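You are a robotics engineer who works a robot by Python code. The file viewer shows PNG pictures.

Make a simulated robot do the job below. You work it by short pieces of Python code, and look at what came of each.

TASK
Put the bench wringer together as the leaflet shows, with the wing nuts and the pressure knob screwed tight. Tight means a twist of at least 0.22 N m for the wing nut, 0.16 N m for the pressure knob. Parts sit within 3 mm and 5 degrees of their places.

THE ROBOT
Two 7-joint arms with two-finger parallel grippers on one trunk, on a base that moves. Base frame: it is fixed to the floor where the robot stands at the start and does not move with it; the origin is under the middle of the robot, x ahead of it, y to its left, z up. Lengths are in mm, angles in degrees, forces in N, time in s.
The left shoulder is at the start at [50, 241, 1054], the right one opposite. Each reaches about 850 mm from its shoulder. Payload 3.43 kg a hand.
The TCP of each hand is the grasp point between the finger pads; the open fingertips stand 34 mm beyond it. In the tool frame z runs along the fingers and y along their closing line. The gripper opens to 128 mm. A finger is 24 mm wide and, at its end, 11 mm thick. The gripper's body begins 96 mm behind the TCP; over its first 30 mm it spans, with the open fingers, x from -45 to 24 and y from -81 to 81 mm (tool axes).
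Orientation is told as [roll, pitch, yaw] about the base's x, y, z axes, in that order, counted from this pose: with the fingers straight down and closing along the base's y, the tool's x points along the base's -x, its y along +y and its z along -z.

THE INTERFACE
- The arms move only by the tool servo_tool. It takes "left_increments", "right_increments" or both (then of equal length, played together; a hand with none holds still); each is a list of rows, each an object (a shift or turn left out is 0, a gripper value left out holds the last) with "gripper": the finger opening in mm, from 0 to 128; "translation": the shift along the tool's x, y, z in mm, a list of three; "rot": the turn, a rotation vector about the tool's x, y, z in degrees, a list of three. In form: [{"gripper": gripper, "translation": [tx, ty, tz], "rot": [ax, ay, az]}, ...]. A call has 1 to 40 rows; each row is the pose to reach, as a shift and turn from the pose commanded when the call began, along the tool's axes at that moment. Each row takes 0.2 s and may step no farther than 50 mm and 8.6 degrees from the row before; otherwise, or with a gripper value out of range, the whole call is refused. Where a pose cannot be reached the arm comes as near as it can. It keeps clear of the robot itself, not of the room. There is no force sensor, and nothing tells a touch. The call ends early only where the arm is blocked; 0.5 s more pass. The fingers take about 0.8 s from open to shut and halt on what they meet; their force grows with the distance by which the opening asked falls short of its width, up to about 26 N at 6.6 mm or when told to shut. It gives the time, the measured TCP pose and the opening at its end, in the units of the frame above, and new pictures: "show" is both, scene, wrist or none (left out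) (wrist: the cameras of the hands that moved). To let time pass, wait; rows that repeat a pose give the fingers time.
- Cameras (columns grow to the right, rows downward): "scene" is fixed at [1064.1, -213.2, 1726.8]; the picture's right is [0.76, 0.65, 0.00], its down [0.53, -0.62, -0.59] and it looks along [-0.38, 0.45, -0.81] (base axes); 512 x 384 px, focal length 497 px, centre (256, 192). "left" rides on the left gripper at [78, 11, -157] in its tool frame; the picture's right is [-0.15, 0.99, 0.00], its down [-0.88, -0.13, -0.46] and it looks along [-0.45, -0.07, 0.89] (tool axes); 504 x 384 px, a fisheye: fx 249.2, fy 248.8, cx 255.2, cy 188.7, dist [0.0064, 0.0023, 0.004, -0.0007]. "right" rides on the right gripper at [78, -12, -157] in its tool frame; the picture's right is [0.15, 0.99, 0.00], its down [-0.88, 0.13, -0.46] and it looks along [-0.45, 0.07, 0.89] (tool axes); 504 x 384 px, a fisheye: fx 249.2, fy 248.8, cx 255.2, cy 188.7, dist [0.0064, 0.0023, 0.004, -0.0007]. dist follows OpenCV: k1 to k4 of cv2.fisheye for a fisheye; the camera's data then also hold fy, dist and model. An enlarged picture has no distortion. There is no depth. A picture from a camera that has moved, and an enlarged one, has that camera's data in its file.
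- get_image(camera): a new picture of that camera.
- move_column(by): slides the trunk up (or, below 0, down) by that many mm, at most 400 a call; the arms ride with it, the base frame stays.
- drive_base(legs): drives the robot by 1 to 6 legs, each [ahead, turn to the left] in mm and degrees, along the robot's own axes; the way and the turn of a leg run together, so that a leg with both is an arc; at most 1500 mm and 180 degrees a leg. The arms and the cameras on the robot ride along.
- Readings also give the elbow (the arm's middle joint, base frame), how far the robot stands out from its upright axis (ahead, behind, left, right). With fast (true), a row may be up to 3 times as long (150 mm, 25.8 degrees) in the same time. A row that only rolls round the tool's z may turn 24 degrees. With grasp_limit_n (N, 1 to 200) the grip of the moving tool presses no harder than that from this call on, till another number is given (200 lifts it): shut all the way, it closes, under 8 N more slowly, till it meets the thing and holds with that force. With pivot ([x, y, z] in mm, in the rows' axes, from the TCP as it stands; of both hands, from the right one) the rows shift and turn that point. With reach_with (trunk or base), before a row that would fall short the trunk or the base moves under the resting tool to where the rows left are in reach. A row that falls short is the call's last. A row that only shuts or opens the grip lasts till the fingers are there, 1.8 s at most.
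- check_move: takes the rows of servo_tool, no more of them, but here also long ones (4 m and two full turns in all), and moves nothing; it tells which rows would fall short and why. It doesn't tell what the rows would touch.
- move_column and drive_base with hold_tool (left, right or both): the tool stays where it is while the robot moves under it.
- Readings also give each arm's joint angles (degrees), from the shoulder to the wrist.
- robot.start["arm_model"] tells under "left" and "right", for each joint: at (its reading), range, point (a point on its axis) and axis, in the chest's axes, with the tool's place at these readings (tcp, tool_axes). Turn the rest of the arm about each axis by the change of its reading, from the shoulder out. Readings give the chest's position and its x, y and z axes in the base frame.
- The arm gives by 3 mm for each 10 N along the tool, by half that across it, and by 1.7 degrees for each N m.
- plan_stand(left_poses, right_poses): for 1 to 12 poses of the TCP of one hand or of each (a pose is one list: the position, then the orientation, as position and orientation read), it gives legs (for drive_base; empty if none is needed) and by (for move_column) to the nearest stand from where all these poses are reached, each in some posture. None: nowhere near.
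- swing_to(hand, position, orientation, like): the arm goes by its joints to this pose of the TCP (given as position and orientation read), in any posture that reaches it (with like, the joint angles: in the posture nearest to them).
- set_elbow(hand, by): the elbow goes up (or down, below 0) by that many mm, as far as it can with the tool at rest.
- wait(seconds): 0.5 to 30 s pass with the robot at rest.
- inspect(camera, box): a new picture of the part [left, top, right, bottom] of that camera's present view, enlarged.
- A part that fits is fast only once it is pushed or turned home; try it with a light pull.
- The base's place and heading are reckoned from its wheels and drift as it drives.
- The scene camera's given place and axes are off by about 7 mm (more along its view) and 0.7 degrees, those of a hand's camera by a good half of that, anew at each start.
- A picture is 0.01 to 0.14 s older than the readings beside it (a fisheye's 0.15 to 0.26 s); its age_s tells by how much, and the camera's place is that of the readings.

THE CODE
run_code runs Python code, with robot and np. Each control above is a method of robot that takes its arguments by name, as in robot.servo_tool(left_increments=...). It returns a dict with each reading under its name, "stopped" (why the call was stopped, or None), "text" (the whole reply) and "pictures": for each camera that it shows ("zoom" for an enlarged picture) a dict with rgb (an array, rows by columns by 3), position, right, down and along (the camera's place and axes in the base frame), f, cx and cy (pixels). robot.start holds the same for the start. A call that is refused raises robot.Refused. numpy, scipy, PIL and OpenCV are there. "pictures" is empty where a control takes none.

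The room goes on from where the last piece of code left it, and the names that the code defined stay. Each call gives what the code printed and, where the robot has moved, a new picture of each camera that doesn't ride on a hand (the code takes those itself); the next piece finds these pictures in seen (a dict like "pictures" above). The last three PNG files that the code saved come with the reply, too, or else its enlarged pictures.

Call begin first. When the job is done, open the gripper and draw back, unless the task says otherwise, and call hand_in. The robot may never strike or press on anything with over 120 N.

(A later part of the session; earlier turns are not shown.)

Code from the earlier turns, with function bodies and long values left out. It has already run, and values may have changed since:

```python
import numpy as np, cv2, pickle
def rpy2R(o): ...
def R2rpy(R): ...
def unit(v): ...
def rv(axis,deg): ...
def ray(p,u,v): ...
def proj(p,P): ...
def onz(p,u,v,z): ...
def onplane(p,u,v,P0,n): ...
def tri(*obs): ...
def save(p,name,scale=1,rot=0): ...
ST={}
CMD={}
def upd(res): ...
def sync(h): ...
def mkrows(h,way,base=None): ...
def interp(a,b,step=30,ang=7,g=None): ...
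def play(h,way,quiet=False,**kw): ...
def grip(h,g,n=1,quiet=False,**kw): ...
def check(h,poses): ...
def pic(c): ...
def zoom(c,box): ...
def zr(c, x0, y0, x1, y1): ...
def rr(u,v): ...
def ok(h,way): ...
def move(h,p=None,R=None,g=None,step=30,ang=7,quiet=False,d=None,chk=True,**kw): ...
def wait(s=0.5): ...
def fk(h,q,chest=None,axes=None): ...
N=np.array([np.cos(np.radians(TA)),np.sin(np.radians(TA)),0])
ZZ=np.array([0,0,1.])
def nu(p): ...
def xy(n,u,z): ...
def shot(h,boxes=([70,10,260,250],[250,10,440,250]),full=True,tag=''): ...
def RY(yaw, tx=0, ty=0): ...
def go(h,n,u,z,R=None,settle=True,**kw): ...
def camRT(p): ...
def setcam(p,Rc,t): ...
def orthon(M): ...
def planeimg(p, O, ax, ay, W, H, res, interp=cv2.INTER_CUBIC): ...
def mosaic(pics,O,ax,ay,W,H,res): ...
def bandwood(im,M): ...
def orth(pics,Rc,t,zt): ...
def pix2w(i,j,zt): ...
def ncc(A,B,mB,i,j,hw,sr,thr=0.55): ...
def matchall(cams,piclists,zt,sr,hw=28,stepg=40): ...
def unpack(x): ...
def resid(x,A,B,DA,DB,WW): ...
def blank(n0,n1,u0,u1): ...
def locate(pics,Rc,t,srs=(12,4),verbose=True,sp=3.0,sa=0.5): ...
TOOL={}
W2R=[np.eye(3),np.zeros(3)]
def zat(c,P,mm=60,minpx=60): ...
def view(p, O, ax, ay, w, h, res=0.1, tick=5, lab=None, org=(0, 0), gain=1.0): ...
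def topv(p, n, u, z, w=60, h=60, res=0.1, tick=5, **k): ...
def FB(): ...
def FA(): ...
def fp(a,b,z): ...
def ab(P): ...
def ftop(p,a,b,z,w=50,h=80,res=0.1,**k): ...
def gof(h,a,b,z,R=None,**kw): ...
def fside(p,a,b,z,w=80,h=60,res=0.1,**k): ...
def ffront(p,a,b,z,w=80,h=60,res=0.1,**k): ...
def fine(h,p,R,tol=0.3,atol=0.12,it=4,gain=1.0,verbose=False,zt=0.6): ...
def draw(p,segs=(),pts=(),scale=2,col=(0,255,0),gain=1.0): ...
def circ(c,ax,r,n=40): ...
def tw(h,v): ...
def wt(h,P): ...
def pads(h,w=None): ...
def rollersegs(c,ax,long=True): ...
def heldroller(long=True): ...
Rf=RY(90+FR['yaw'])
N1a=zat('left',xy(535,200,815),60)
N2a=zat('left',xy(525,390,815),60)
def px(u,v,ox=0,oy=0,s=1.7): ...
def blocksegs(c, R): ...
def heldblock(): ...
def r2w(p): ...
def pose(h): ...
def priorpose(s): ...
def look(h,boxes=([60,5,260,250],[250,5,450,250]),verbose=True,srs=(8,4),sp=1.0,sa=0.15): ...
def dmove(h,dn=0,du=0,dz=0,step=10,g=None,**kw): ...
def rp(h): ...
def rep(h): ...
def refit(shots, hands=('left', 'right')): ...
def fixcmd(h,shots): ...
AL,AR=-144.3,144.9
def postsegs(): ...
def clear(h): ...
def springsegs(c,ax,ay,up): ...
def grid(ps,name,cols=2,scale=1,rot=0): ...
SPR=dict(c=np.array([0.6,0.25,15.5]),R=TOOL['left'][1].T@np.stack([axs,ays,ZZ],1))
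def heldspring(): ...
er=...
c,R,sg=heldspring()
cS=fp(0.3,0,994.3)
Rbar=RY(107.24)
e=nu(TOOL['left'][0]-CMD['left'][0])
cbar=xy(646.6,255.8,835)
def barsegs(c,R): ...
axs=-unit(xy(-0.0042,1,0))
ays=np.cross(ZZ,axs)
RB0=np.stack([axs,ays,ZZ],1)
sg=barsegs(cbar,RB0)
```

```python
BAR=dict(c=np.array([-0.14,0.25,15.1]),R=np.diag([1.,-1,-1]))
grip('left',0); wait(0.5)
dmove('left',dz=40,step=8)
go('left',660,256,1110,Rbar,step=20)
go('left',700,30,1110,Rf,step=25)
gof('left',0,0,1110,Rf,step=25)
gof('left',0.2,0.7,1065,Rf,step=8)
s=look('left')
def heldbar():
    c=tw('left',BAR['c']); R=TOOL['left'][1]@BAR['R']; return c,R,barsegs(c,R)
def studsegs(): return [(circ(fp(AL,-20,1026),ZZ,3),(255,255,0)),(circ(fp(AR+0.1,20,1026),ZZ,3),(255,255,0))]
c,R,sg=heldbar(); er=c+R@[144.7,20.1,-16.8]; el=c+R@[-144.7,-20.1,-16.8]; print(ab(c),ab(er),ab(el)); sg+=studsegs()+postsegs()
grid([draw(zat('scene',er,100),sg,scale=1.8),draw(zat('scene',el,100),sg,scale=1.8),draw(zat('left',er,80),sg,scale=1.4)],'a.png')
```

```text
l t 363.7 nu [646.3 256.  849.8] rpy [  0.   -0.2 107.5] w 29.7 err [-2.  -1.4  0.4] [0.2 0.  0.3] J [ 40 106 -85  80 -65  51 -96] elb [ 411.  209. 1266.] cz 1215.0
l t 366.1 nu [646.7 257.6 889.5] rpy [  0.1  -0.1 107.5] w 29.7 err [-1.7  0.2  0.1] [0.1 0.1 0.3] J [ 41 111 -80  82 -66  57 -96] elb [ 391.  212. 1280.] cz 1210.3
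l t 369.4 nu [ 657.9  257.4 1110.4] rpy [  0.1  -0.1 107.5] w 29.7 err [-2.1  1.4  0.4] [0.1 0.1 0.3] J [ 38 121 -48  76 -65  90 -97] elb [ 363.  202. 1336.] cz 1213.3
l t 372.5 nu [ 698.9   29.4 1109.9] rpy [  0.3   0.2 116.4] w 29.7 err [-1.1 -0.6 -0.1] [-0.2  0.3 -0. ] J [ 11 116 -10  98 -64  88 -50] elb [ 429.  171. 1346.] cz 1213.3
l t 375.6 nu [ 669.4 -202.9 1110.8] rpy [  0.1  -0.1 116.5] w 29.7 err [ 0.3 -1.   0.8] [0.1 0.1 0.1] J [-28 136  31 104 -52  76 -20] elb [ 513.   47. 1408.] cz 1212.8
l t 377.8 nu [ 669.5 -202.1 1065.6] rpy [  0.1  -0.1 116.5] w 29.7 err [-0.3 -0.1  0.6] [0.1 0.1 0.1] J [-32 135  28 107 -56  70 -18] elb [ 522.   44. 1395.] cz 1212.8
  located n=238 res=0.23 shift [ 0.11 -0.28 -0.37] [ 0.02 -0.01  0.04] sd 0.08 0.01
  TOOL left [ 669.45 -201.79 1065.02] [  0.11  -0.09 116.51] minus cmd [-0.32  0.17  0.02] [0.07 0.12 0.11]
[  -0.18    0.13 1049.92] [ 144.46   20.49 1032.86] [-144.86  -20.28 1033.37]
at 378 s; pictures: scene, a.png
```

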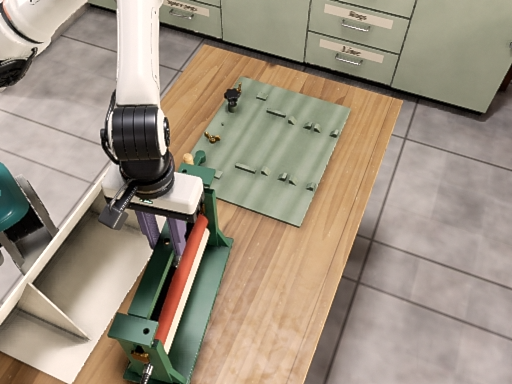

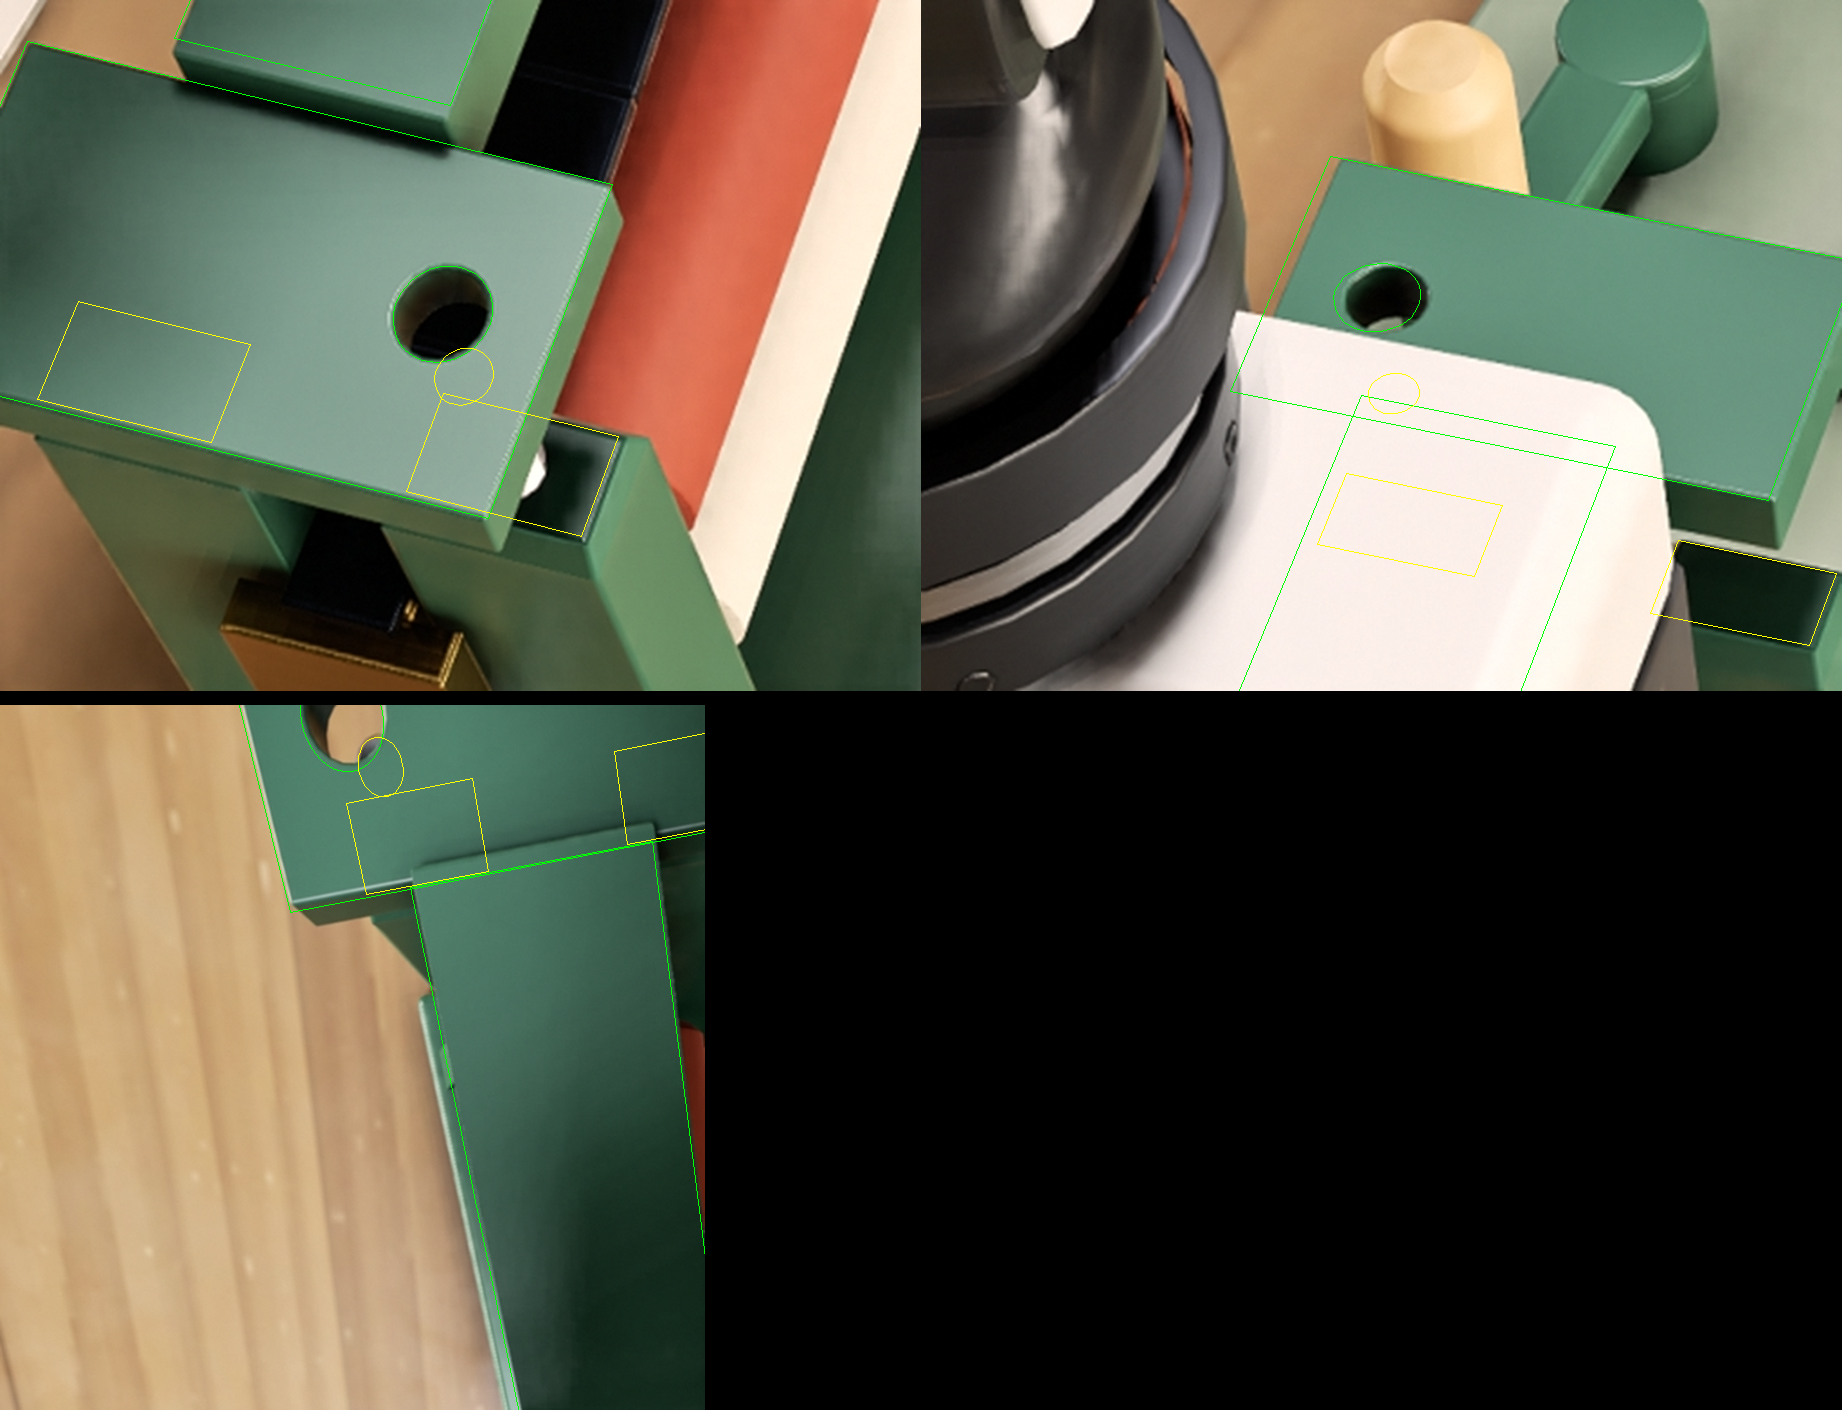

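```python
for z in (1050,1037,1031):
    gof('left',0.2,0.6,z,Rf,step=3 if z>1035 else 2)
    s=look('left'); c,R,sg=heldbar(); er=c+R@[144.7,20.1,-16.8]; el=c+R@[-144.7,-20.1,-16.8]; print(ab(c),ab(er),ab(el))
    if abs(TOOL['left'][0][2]-z)>2.2: print('held up'); break
sg+=studsegs()+postsegs()
grid([draw(zat('scene',er,100),sg,scale=1.5),draw(zat('scene',el,100),sg,scale=1.5)],'a.png')
```

```text
l t 379.7 nu [ 670.  -202.4 1050.4] rpy [  0.1  -0.1 116.5] w 29.7 err [ 0.4 -0.4  0.4] [0.1 0.1 0.1] J [-34 135  28 108 -57  67 -17] elb [ 529.   41. 1393.] cz 1212.8
  located n=218 res=0.21 shift [-0.37 -0.19 -0.51] [ 0.03 -0.02 -0.08] sd 0.09 0.011
  TOOL left [ 670.2 -201.9 1050.3] [  0.09  -0.11 116.51] minus cmd [0.53 0.08 0.3 ] [0.09 0.11 0.11]
[   0.04    0.86 1035.2 ] [ 144.68   21.2  1018.1 ] [-144.65  -19.54 1018.7 ]
l t 381.5 nu [ 670.  -202.7 1036.8] rpy [  0.1  -0.1 116.5] w 29.7 err [ 0.3 -0.7 -0.2] [0.1 0.1 0.1] J [-35 136  27 108 -58  65 -17] elb [ 533.   37. 1390.] cz 1212.8
  located n=217 res=0.20 shift [-0.   -0.07 -0.23] [ 0.07 -0.05  0.03] sd 0.08 0.011
  TOOL left [ 669.66 -202.7  1037.21] [  0.1   -0.09 116.51] minus cmd [-0.02 -0.73  0.21] [0.07 0.11 0.11]
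[   0.76    0.19 1022.11] [ 145.39   20.54 1005.06] [-143.93  -20.22 1005.56]
l t 382.9 nu [ 669.9 -202.3 1030.6] rpy [  0.1  -0.1 116.5] w 29.7 err [ 0.3 -0.4 -0.4] [0.1 0.1 0.1] J [-36 136  27 108 -59  64 -16] elb [ 536.   39. 1388.] cz 1212.8
  located n=218 res=0.19 shift [-0.58  0.1  -0.28] [-0.   -0.03  0.01] sd 0.08 0.01
  TOOL left [ 670.   -202.98 1031.2 ] [  0.1   -0.08 116.51] minus cmd [ 0.32 -1.    0.2 ] [0.07 0.11 0.11]
[   1.08    0.48 1016.1 ] [145.72  20.84 999.06] [-143.6   -19.94  999.54]
at 383 s; pictures: scene, a.png
```

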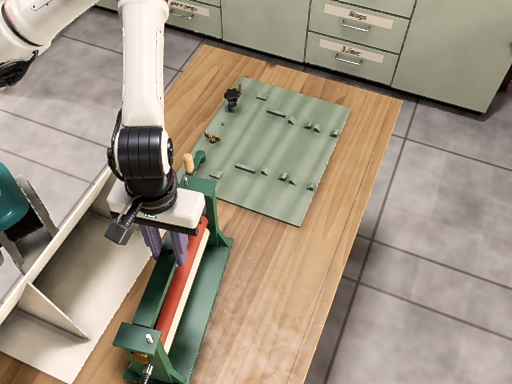

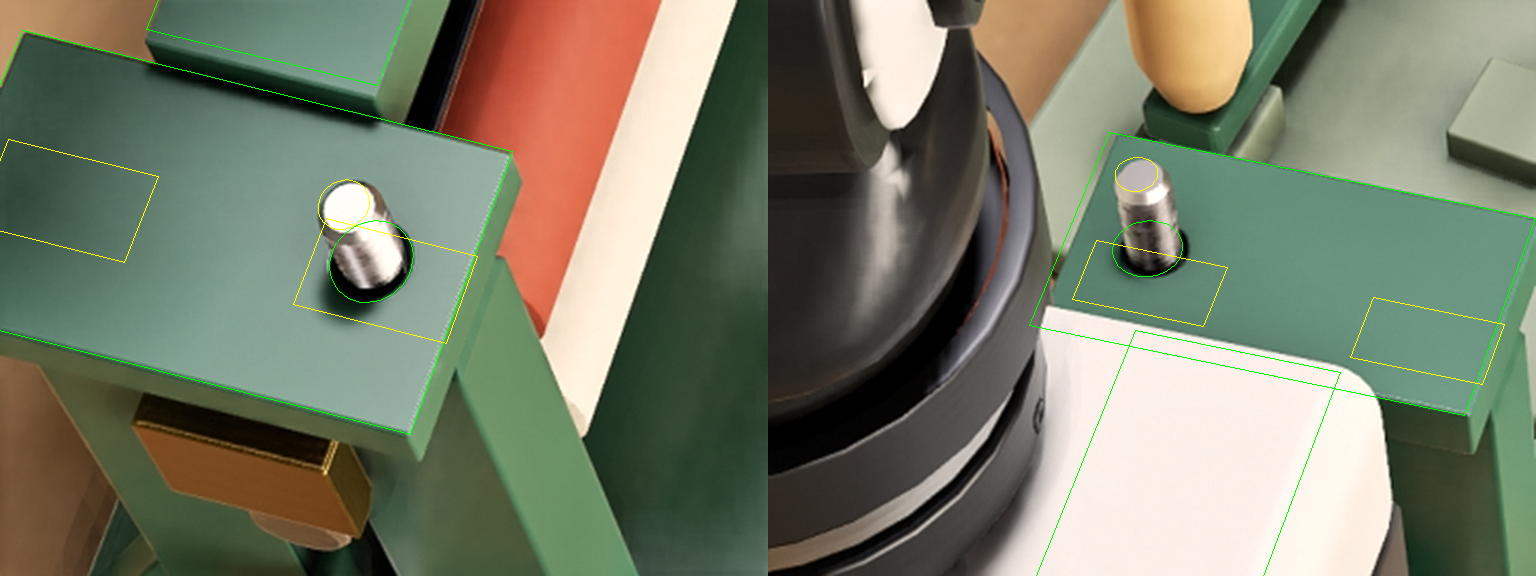

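```python
gof('left',-0.5,0.2,1029.8,Rf,step=2)
s=look('left'); c,R,sg=heldbar(); print(ab(c))
grip('left',50); wait(0.5)
gof('left',0,0,1100,Rf,step=20)
gof('left',67,31,1100,Rf,g=100); s=look('left'); TB={}; TB['R']=zat('left',fp(145,20,1015),50); TB['C']=zat('left',fp(0,0,1016),50)
gof('left',-78,11,1100,Rf); s=look('left'); TB['C2']=zat('left',fp(0,0,1016),50); TB['L2']=zat('left',fp(-145,-20,1015),50)
gof('left',-222,-9,1100,Rf); s=look('left'); TB['L']=zat('left',fp(-145,-20,1015),50)
TB['sR']=zat('scene',fp(145,20,1015),50); TB['sC']=zat('scene',fp(0,0,1016),50)
grid([ftop(TB['L'],-145,-20,1026,24,24,0.05,tick=2),ftop(TB['C2'],0,0,1016,24,24,0.05,tick=2),ftop(TB['R'],145,20,1026,24,24,0.05,tick=2),ftop(TB['L2'],-145,-20,1026,24,24,0.05,tick=2),ftop(TB['C'],0,0,1016,24,24,0.05,tick=2),ftop(TB['sR'],145,20,1026,24,24,0.05,tick=2)],'a.png',3)
```

```text
l t 384.0 nu [ 669.7 -200.8 1030.4] rpy [  0.   -0.1 116.5] w 29.7 err [0.5 0.6 0.6] [0.1 0.  0.1] J [-36 136  27 109 -59  64 -16] elb [ 537.   36. 1387.] cz 1212.8
  located n=213 res=0.21 shift [-0.49 -1.21 -0.47] [ 0.05 -0.07  0.02] sd 0.08 0.012
  TOOL left [ 669.2  -202.4  1030.85] [ -0.05  -0.13 116.49] minus cmd [ 0.03 -1.05  1.05] [ 0.14 -0.03  0.09]
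[   0.37   -0.18 1015.75]
l t 384.8 nu [ 668.6 -201.4 1031.6] rpy [  0.   -0.1 116.5] w 49.6 err [-0.6 -0.   1.8] [0.1 0.  0.1] J [-36 136  27 109 -59  64 -16] elb [ 537.   36. 1387.] cz 1212.6
l t 387.1 nu [ 667.2 -201.2 1100.9] rpy [  0.   -0.1 116.5] w 49.6 err [-1.8  0.7  0.9] [0.1 0.  0.1] J [-28 136  30 105 -53  74 -19] elb [ 511.   47. 1406.] cz 1212.6
l t 388.7 nu [ 708.6 -263.4 1099.5] rpy [  0.1   0.1 116.4] w 100.1 err [-2.  -0.5 -0.5] [-0.1  0.1 -0. ] J [-46 142  46  90 -56  79 -18] elb [ 556.   -6. 1378.] cz 1212.4
  located n=381 res=0.24 shift [ 0.65 -0.52 -0.34] [ 0.02 -0.07 -0.03] sd 0.06 0.007
  TOOL left [ 709.58 -264.03 1098.78] [  0.02   0.11 116.38] minus cmd [-0.99 -1.12 -1.22] [-0.11  0.   -0.02]
l t 390.7 nu [ 666.8 -123.5 1100.9] rpy [  0.    0.1 116.4] w 100.1 err [-0.4 -0.4  0.9] [-0.1 -0.  -0. ] J [-26 115  36 110 -66  89 -20] elb [ 504.  128. 1331.] cz 1212.5
  located n=208 res=0.17 shift [-0.76 -0.07 -0.44] [ 0.03 -0.01 -0.02] sd 0.09 0.011
  TOOL left [ 665.96 -123.56 1100.77] [ -0.     0.11 116.36] minus cmd [-1.2  -0.44  0.77] [-0.11 -0.02 -0.04]
l t 393.6 nu [ 623.1   17.4 1099.8] rpy [  0.    0.1 116.4] w 100.1 err [-0.8  1.7 -0.2] [-0.1 -0.  -0. ] J [-61  81  88 117 -81 115 -32] elb [ 432.  205. 1206.] cz 1217.8
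  located n=227 res=0.29 shift [ 0.11 -0.28 -0.61] [-0.    0.05 -0.05] sd 0.11 0.012
  TOOL left [ 623.22   16.46 1098.98] [  0.07   0.15 116.35] minus cmd [-0.69  0.79 -1.02] [-0.16  0.04 -0.05]
at 394 s; pictures: scene, a.png
```

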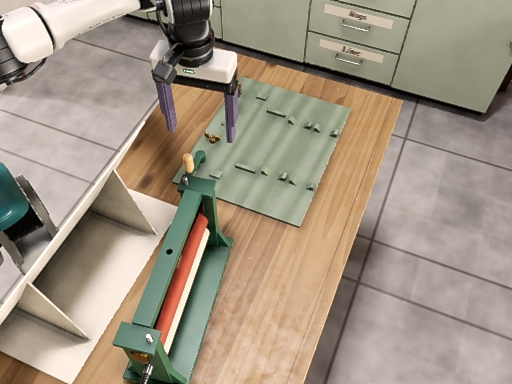

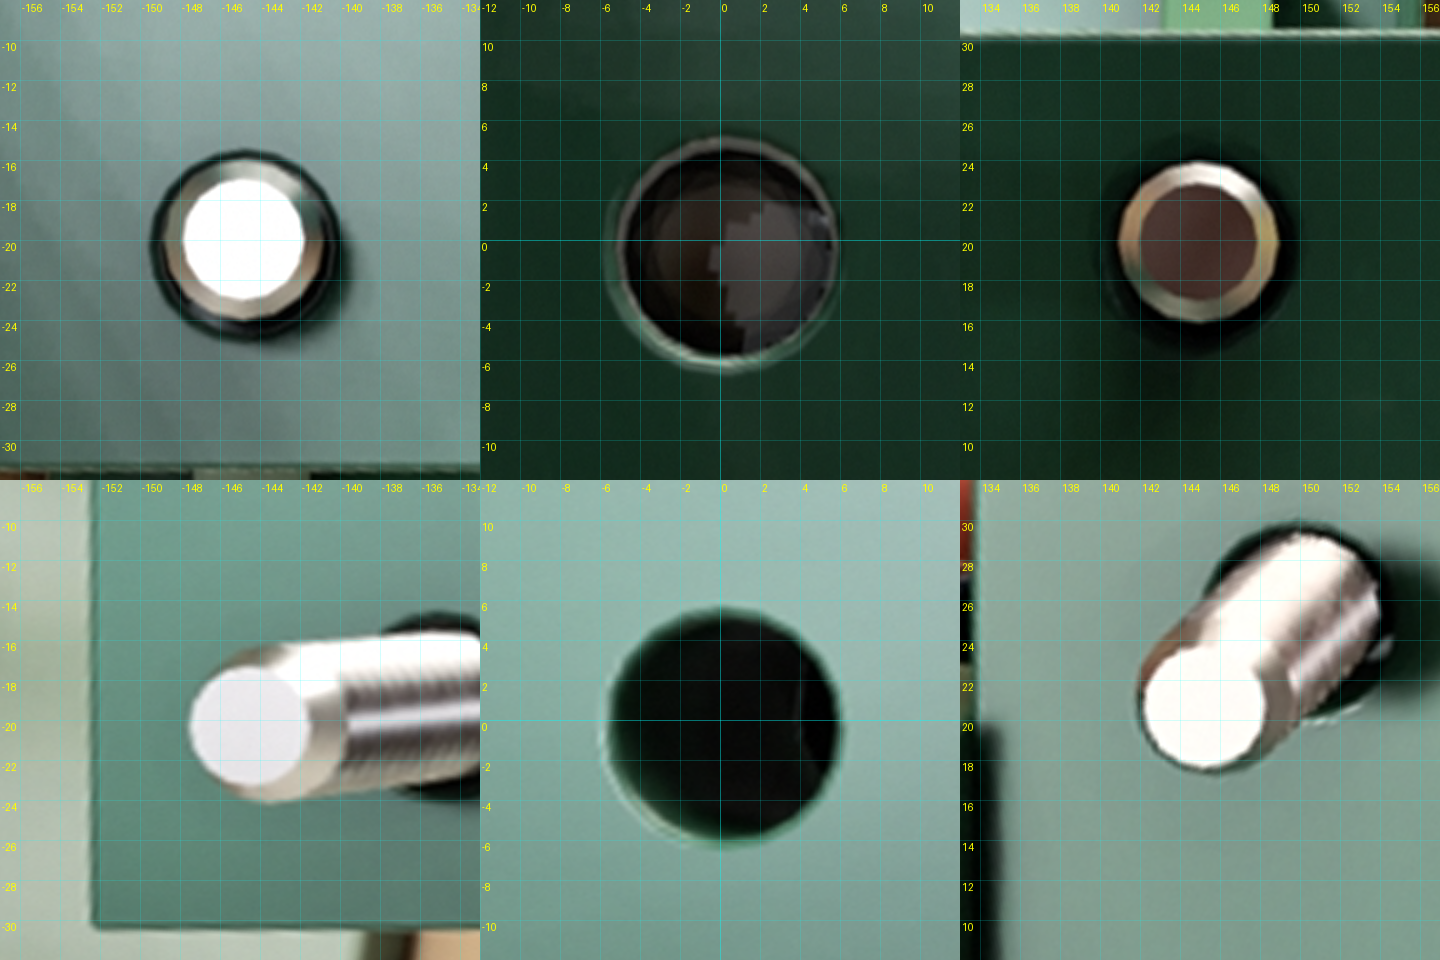

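```python
SL=np.array([-144.7,-20.1]); SR=np.array([145.0,20.0]); SC=np.array([0.3,-0.4])
go('left',660,200,1130,RY(107))
r_=upd(robot.swing_to(hand='left',position=ST['left_position'],orientation=ST['left_orientation'],like=[85,110,-65,95,-85,108,-75])); rp('left')
go('left',620,210,940,RY(107)); s=look('left')
go('left',541,280,940,RY(107)); s1=look('left'); NP={}
NP['n1top']=zat('left',xy(530,202,820),60); NP['kside']=zat('left',xy(538,325,850),90); NP['n2side']=zat('left',xy(527,393,820),60)
go('left',541,465,940,RY(107)); s2=look('left')
NP['n2top']=zat('left',xy(527,393,820),60)
go('left',541,405,950,RY(107)); s3=look('left')
NP['ktop']=zat('left',xy(538,325,860),70)
NP['n1s']=zat('scene',xy(530,202,820),60); NP['ks']=zat('scene',xy(538,325,850),90)
fixcmd('left',[s,s1,s2,s3])
grid([topv(NP['n1top'],530,202,818,50,50,0.08,tick=2),topv(NP['n1s'],530,202,818,50,50,0.08,tick=2),topv(N1a,530,202,818,50,50,0.08,tick=2),topv(NP['n2top'],527,393,818,50,50,0.08,tick=2),topv(NP['n2side'],527,393,818,50,50,0.08,tick=2),topv(N2a,527,393,818,50,50,0.08,tick=2)],'a.png',3)
```

```text
CHECK: left hand would fall short: row 1, 2, 3, 4, 5, 6, 7 (row 1: joint 1, 6 at its end (1 is at the shoulder); short by 15.0 mm and 1.0 degrees; another posture of the arm reaches the last pose; with reach_with the robot looks for a place from which the rows are in reach)
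Traceback (most recent call last):
  File "code64", line 3, in <module>
    go('left',660,200,1130,RY(107))
    ~~^^^^^^^^^^^^^^^^^^^^^^^^^^^^^
RuntimeError: not in reach, not moved
at 394 s; pictures: scene
```

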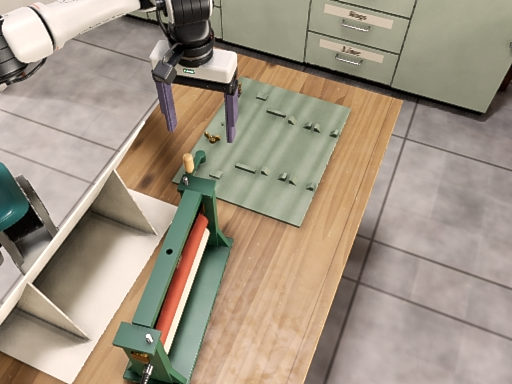

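```python
go('left',740,-90,1120,Rf)
go('left',750,-90,1190,Rf)
def swing(h,p,R,like=None):
    pr=W2R[0].T@(np.array(p)-W2R[1]); o=R2rpy(W2R[0].T@R)
    kw={'like':[float(v) for v in like]} if like is not None else {}
    r_=upd(robot.swing_to(hand=h,position=[float(v) for v in pr],orientation=[float(v) for v in o],**kw)); CMD[h]=(np.array(p,float),R); wait(0.5); rp(h)
    if r_['stopped']: print(r_['text'])
swing('left',xy(750,-60,1190),Rf,like=[105,65,-75,80,-80,110,-30])
```

```text
l t 395.8 nu [ 739.5  -90.2 1120.3] rpy [  0.1   0.1 116.4] w 100.1 err [-0.5 -0.2  0.3] [-0.1  0.1 -0. ] J [-45 113  56  91 -73  99 -33] elb [ 527.  116. 1304.] cz 1215.8
l t 397.4 nu [ 751.6  -89.  1192. ] rpy [  0.1   0.1 116.4] w 100.1 err [1.6 1.  2. ] [-0.1  0.1 -0. ] J [-38 120  54  80 -68 105 -37] elb [ 530.   98. 1344.] cz 1215.9
l t 403.8 nu [ 750.3  -60.5 1190. ] rpy [  0.2   0.2 116.3] w 100.1 err [ 0.3 -0.5  0. ] [-0.2  0.2 -0.1] J [125  66 -99  80 -80 115 -38] elb [ 542.  109. 1294.] cz 1216.1
at 404 s; pictures: scene
```

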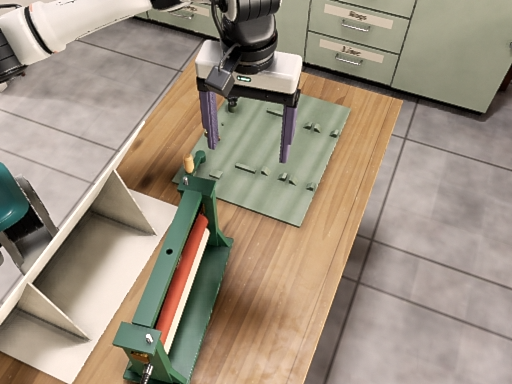

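```python
go('left',700,100,1100,RY(107))
go('left',620,210,960,RY(107)); s=look('left')
go('left',541,280,950,RY(107)); s1=look('left'); NP={}
NP['n1top']=zat('left',xy(530,202,820),60); NP['kside']=zat('left',xy(538,325,850),90); NP['n2side']=zat('left',xy(527,393,820),60)
go('left',541,405,950,RY(107)); s3=look('left')
NP['ktop']=zat('left',xy(538,325,860),70)
go('left',541,465,950,RY(107)); s2=look('left')
NP['n2top']=zat('left',xy(527,393,820),60)
NP['n1s']=zat('scene',xy(530,202,820),60); NP['ks']=zat('scene',xy(538,325,850),90)
fixcmd('left',[s,s1,s2,s3])
grid([topv(NP['n1top'],530,202,818,50,50,0.08,tick=2),topv(NP['n1s'],530,202,818,50,50,0.08,tick=2),topv(N1a,530,202,818,50,50,0.08,tick=2),topv(NP['n2top'],527,393,818,50,50,0.08,tick=2),topv(NP['n2side'],527,393,818,50,50,0.08,tick=2),topv(N2a,527,393,818,50,50,0.08,tick=2)],'a.png',3)
```

```text
l t 406.8 nu [ 699.2   98.8 1100.9] rpy [  0.   -0.2 106.8] w 100.1 err [-0.8 -1.2  0.9] [ 0.2 -0.  -0.2] J [122  96 -98  94 -92 114 -64] elb [ 445.  199. 1214.] cz 1221.8
l t 409.3 nu [619.9 208.2 960.7] rpy [  0.   -0.2 106.8] w 100.1 err [-0.1 -1.8  0.7] [ 0.2 -0.  -0.2] J [ 107  120 -102   99  -98   95  -83] elb [ 320.  228. 1176.] cz 1219.1
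  located n=224 res=0.24 shift [ 0.13 -0.34  0.13] [0.01 0.01 0.02] sd 0.06 0.007
  TOOL left [620.55 208.52 961.08] [ -0.01  -0.21 106.84] minus cmd [ 0.55 -1.48  1.08] [ 0.21 -0.01 -0.16]
l t 411.0 nu [540.2 278.6 948.6] rpy [  0.   -0.2 106.7] w 100.1 err [-0.8 -1.4 -1.4] [ 0.2 -0.  -0.3] J [ 106  134  -98   98 -101   95  -97] elb [ 245.  218. 1160.] cz 1223.2
  located n=128 res=0.19 shift [ 0.77 -0.51  0.33] [ 0.05 -0.    0.08] sd 0.07 0.01
  TOOL left [541.1  277.77 949.67] [ -0.01  -0.2  106.84] minus cmd [ 0.1  -2.23 -0.33] [ 0.2  -0.01 -0.16]
l t 412.9 nu [540.  403.3 950.3] rpy [  0.   -0.2 106.7] w 100.1 err [-1.  -1.7  0.3] [ 0.2 -0.  -0.3] J [ 104  124  -96   65  -99   92 -122] elb [ 294.  231. 1184.] cz 1221.2
  located n=122 res=0.25 shift [ 0.5  -0.76  0.46] [ 0.   -0.01  0.06] sd 0.11 0.018
  TOOL left [541.45 402.3  951.57] [ -0.02  -0.18 106.85] minus cmd [ 0.45 -2.7   1.57] [ 0.18 -0.02 -0.15]
l t 414.4 nu [540.1 465.1 949.8] rpy [  0.   -0.2 106.8] w 100.1 err [-0.9  0.1 -0.2] [ 0.2 -0.  -0.2] J [ 105  113  -97   37  -99   89 -138] elb [ 352.  226. 1192.] cz 1220.8
  located n=110 res=0.25 shift [-0.1  -1.23  0.31] [-0.03  0.01  0.08] sd 0.16 0.027
  TOOL left [540.9  463.12 950.72] [  0.    -0.15 106.88] minus cmd [-0.1  -1.88  0.72] [ 0.15  0.   -0.12]
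cmd fix [ 0.25 -2.07  0.76] [ 0.19 -0.01 -0.15]
at 414 s; pictures: scene, a.png
```

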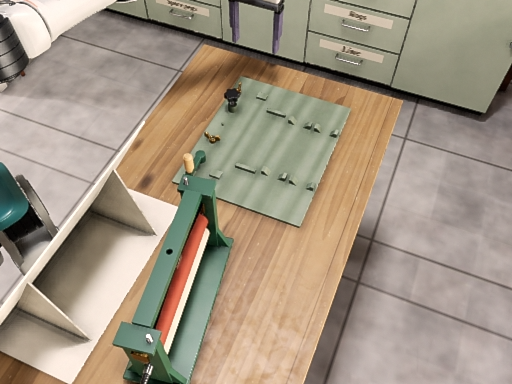

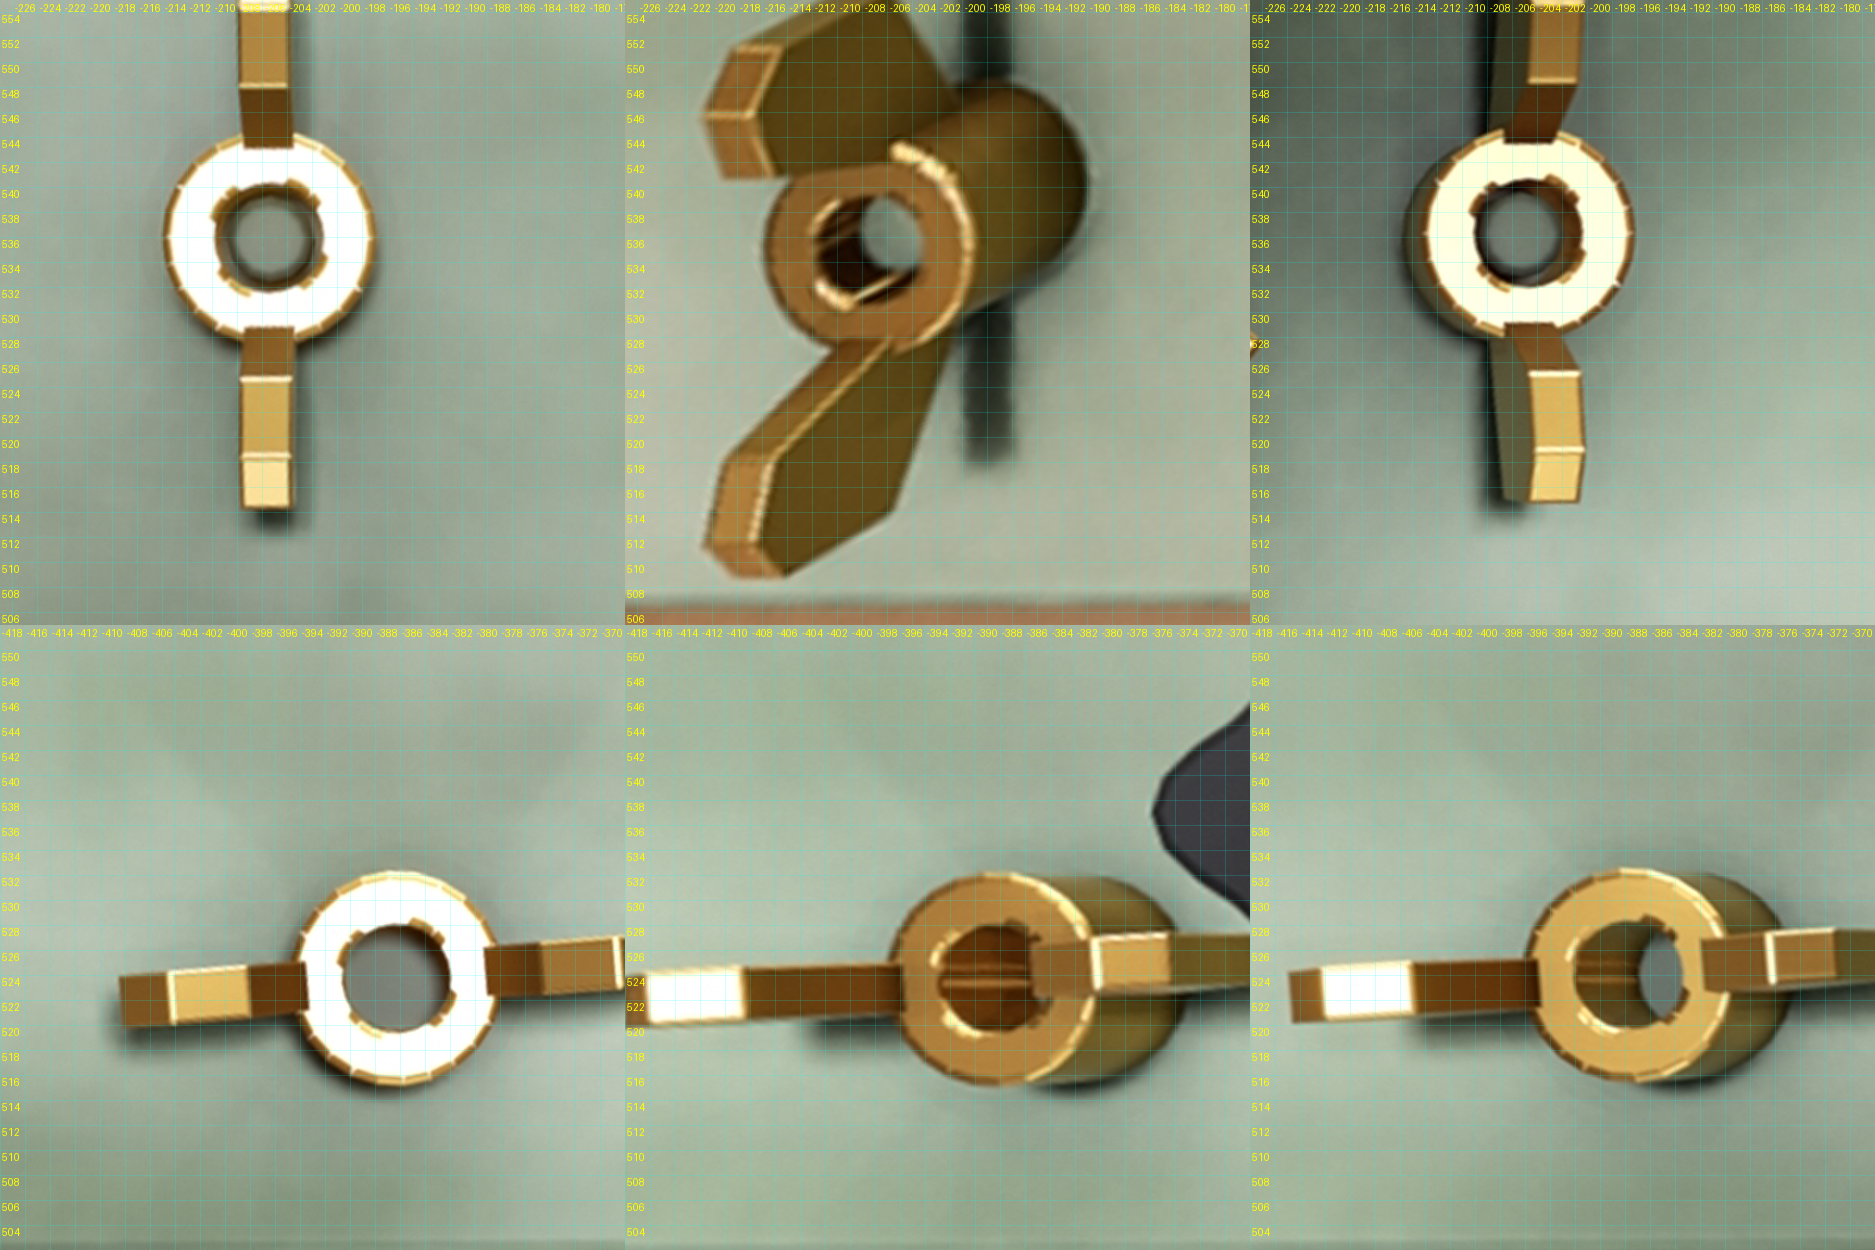

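```python
v1=view(NP['n1s'],xy(536,203.4,820),N,ZZ,56,44,0.06,2,org=(0,820))
v2=view(NP['ks'],xy(537,326,845),N,ZZ,70,90,0.12,5,org=(537,845))
v3=view(NP['kside'],xy(537,326,845),N,ZZ,70,90,0.12,5,org=(537,845))
grid([v1,NP['ks']],'a.png',2)
grid([topv(NP['ktop'],537,326,870,56,56,0.09,gain=1.6),topv(NP['kside'],537,326,870,56,56,0.09,gain=1.6),topv(NP['ks'],537,326,870,56,56,0.09,gain=1.6)],'b.png',3)
```

```text
at 414 s; pictures: a.png, b.png
```

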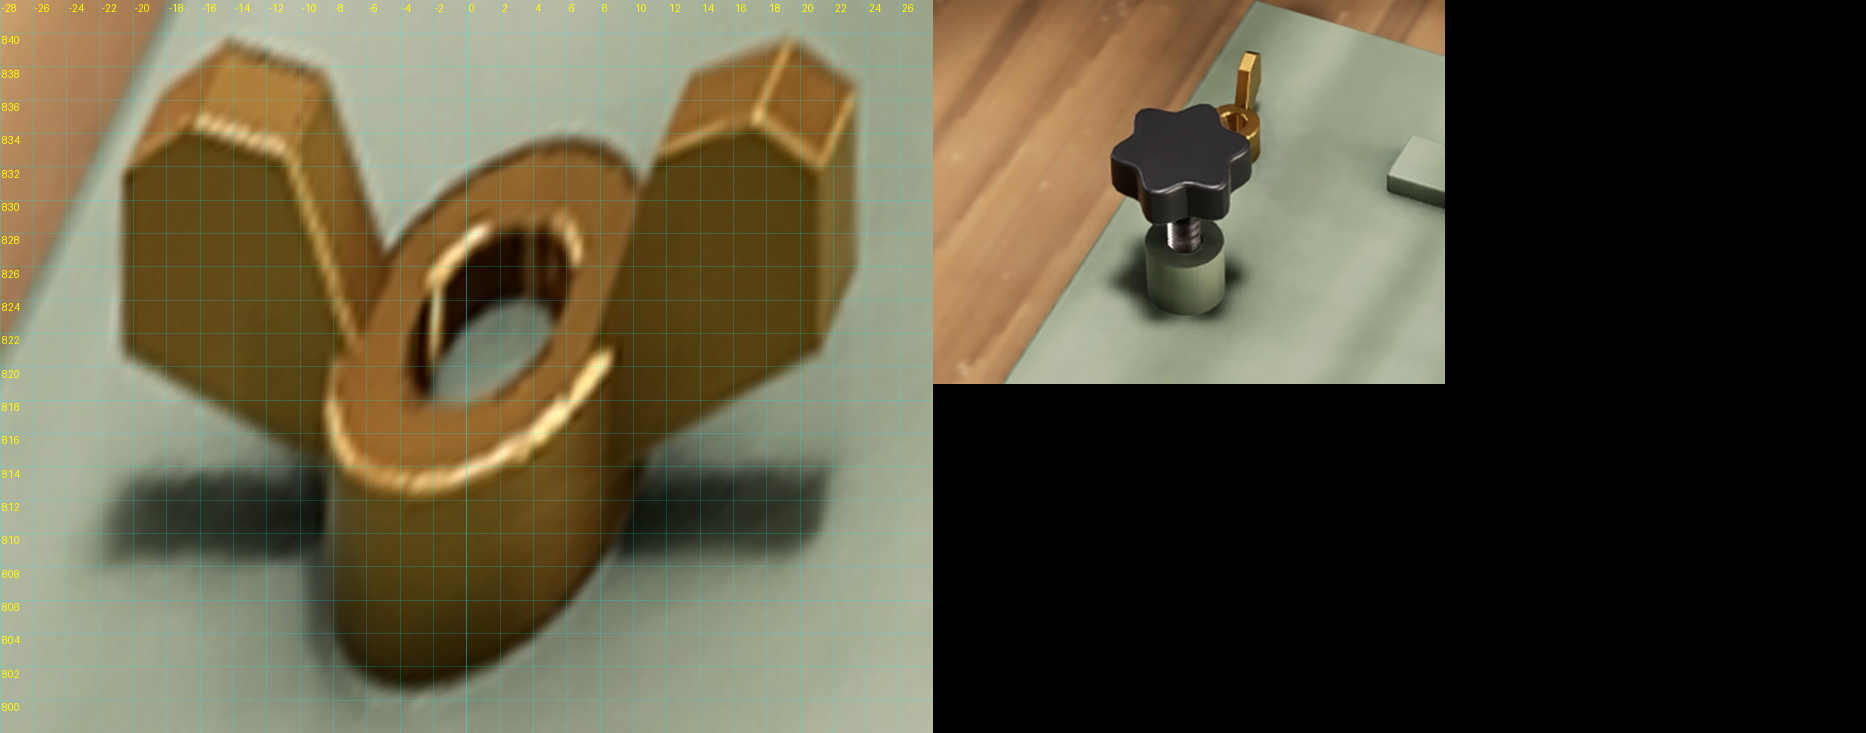

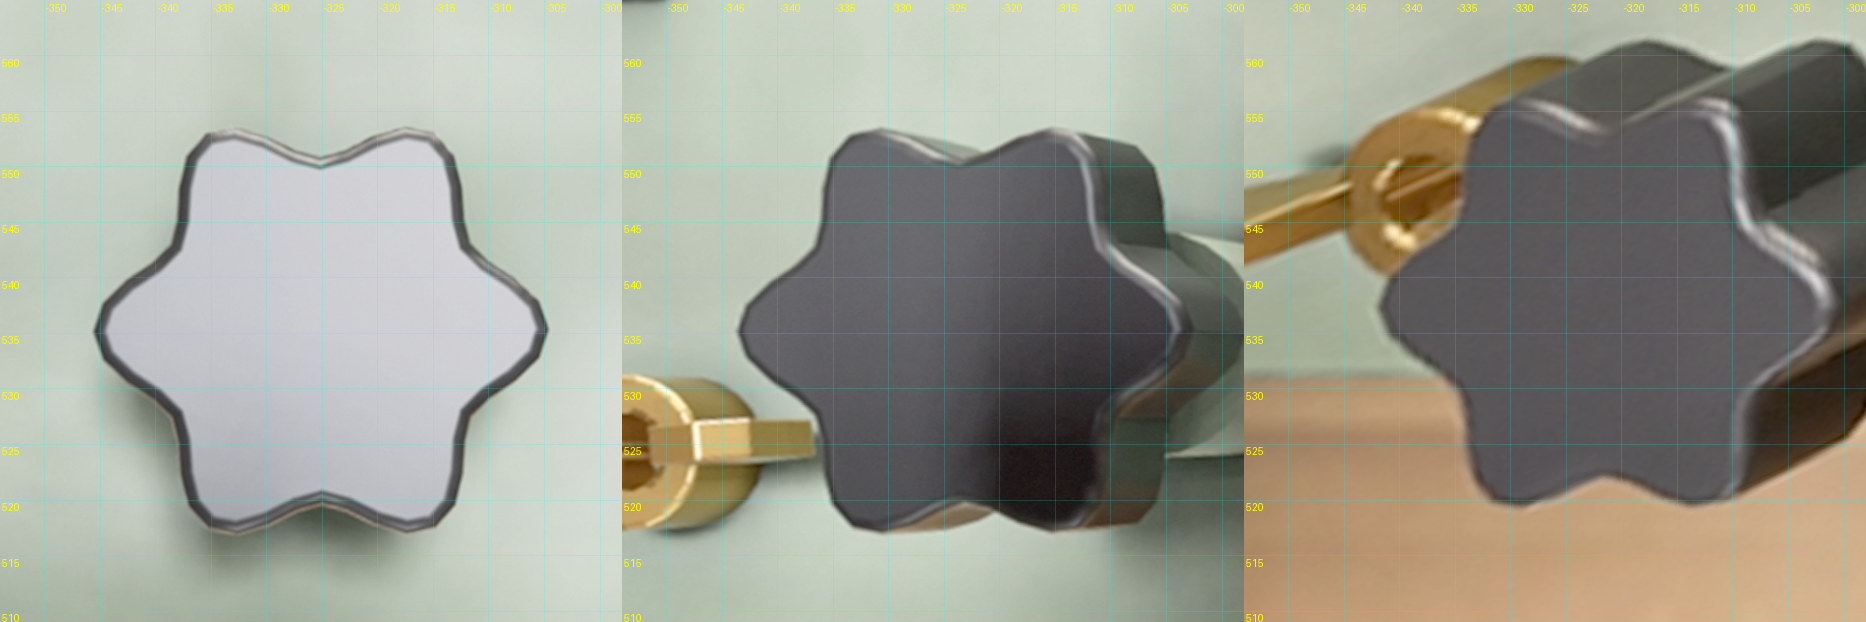

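```python
def nutsegs(c,R):  # c: centre of base; R columns: wing dir, normal, up
    P=lambda x,y,z:c+R@np.array([x,y,z])
    sg=[circ(P(0,0,12.1),R[:,2],8.4),circ(P(0,0,12.1),R[:,2],4.3),circ(c,R[:,2],8.4)]
    for s_ in(1,-1):
        for y in(2,-2): sg.append(np.array([P(s_*x,y,z) for x,z in[(7,12.1),(10.7,23.8),(17,25.6),(20.8,22.8),(20.8,12.3),(8.3,5.5)]]))
    return sg
Rn=RY(107.3); cn=xy(536.0,205.4,808.7); RN=rv(ZZ,17.3)
go('left',536,205.4,950,Rn,g=54)
go('left',536,205.4,885,Rn)
s=look('left'); e=nu(TOOL['left'][0]-CMD['left'][0])
go('left',536-0.8*e[0],205.4-0.8*e[1],852.5-0.8*e[2],Rn,step=10)
s=look('left'); sg=nutsegs(cn,RN)
grid([draw(zat('left',cn+[0,0,15],70),pads('left')+sg,scale=1.6),draw(zat('scene',cn+[0,0,15],70),sg,scale=1.6)],'a.png')
print(wt('left',cn))
```

```text
l t 417.1 nu [534.7 208.3 948.5] rpy [ -0.    0.1 107.2] w 53.6 err [-1.3  2.9 -1.5] [-0.1 -0.  -0.1] J [ 103  136 -100  113  -99   93  -84] elb [ 234.  220. 1169.] cz 1221.6
l t 418.6 nu [535.9 208.6 886.3] rpy [  0.1   0.1 107.1] w 53.6 err [-0.1  3.2  1.3] [-0.1  0.1 -0.2] J [ 104  135 -111  110 -103   83  -84] elb [ 236.  220. 1164.] cz 1220.4
  located n=107 res=0.19 shift [ 1.01 -0.93  0.08] [ 0.01  0.   -0.  ] sd 0.06 0.01
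  TOOL left [536.91 207.49 885.97] [  0.14   0.12 107.14] minus cmd [0.91 2.09 0.97] [-0.12  0.14 -0.16]
l t 420.2 nu [536.5 206.  852.1] rpy [  0.1   0.1 107.1] w 53.6 err [1.2 2.2 0.4] [-0.1  0.1 -0.2] J [ 106  135 -118  108 -106   79  -84] elb [ 244.  221. 1149.] cz 1222.0
  located n=84 res=0.18 shift [ 0.77 -0.06  0.99] [-0.05  0.05  0.05] sd 0.16 0.032
  TOOL left [537.06 205.62 853.59] [  0.13   0.18 107.17] minus cmd [1.79 1.89 1.86] [-0.18  0.13 -0.13]
[ 0.07  0.96 44.89]
at 420 s; pictures: scene, a.png
```

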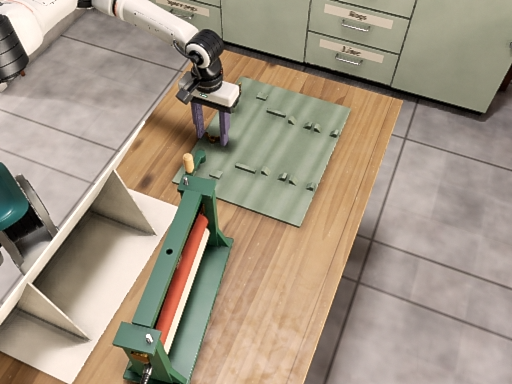

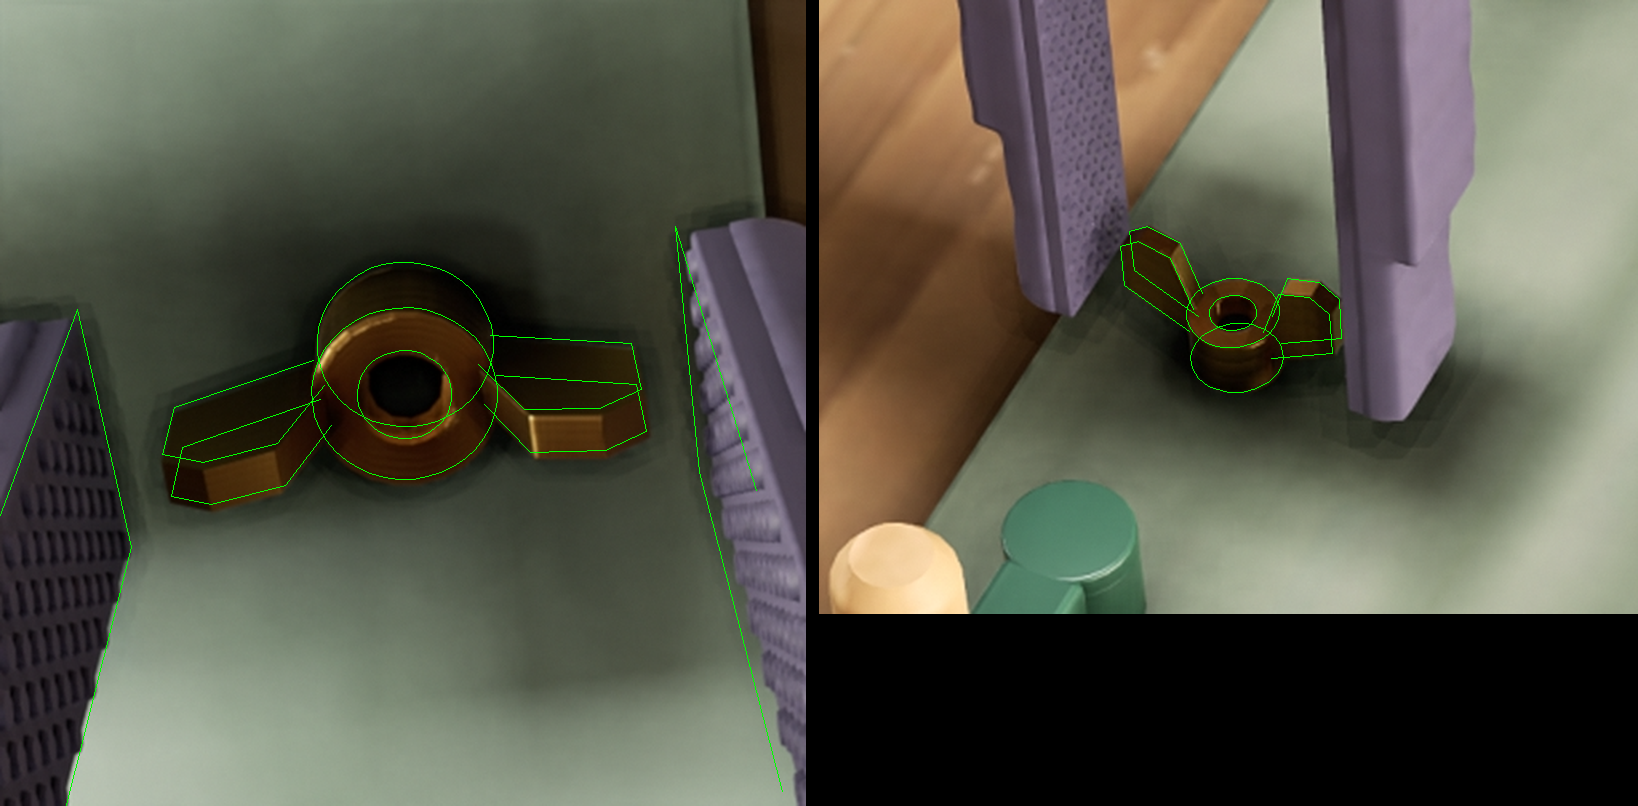

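```python
dmove('left',-0.8,0,-1.2)
s=look('left'); NUT=dict(c=wt('left',cn)); print(NUT)
grip('left',0); wait(0.5)
dmove('left',dz=40,step=8)
s=look('left')
NUT['c'][1]=0.3; NUT['c'][0]-=0.35; NUT['R']=np.array([[0,1,0],[1,0,0],[0,0,-1.]])
def heldnut():
    c=tw('left',NUT['c']); R=TOOL['left'][1]@NUT['R']; return c,R,nutsegs(c,R)
c,R,sg=heldnut()
grid([draw(zat('left',c+[0,0,15],60),sg,scale=1.6,gain=1.5),draw(zat('scene',c+[0,0,15],60),sg,scale=1.8,gain=1.3)],'a.png')
```

```text
l t 421.1 nu [534.9 206.3 851.2] rpy [  0.    0.2 107.1] w 53.6 err [0.4 2.6 0.7] [-0.2 -0.  -0.2] J [ 106  135 -118  108 -106   78  -84] elb [ 244.  221. 1149.] cz 1222.0
  located n=84 res=0.18 shift [ 0.94 -0.71 -0.  ] [-0.    0.1   0.07] sd 0.17 0.034
  TOOL left [536.02 205.19 851.63] [  0.15   0.16 107.18] minus cmd [1.55 1.46 1.1 ] [-0.16  0.15 -0.12]
{'c': array([-0.33, -0.09, 42.93])}
l t 422.7 nu [535.1 206.3 851.1] rpy [  0.1   0.2 107.5] w 40.8 err [0.6 2.5 0.6] [-0.2  0.1  0.2] J [ 106  135 -118  108 -106   78  -84] elb [ 244.  221. 1149.] cz 1222.0
l t 425.2 nu [533.3 205.5 891. ] rpy [  0.1   0.2 107.5] w 40.8 err [-1.2  1.8  0.5] [-0.2  0.1  0.2] J [ 104  136 -111  111 -103   84  -83] elb [ 237.  222. 1166.] cz 1222.5
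  located n=120 res=0.20 shift [ 1.34 -1.09 -0.3 ] [ 0.04  0.06 -0.03] sd 0.06 0.01
  TOOL left [535.52 204.51 891.59] [  0.16   0.12 107.48] minus cmd [1.04 0.78 1.06] [-0.12  0.16  0.18]
at 425 s; pictures: scene, a.png
```

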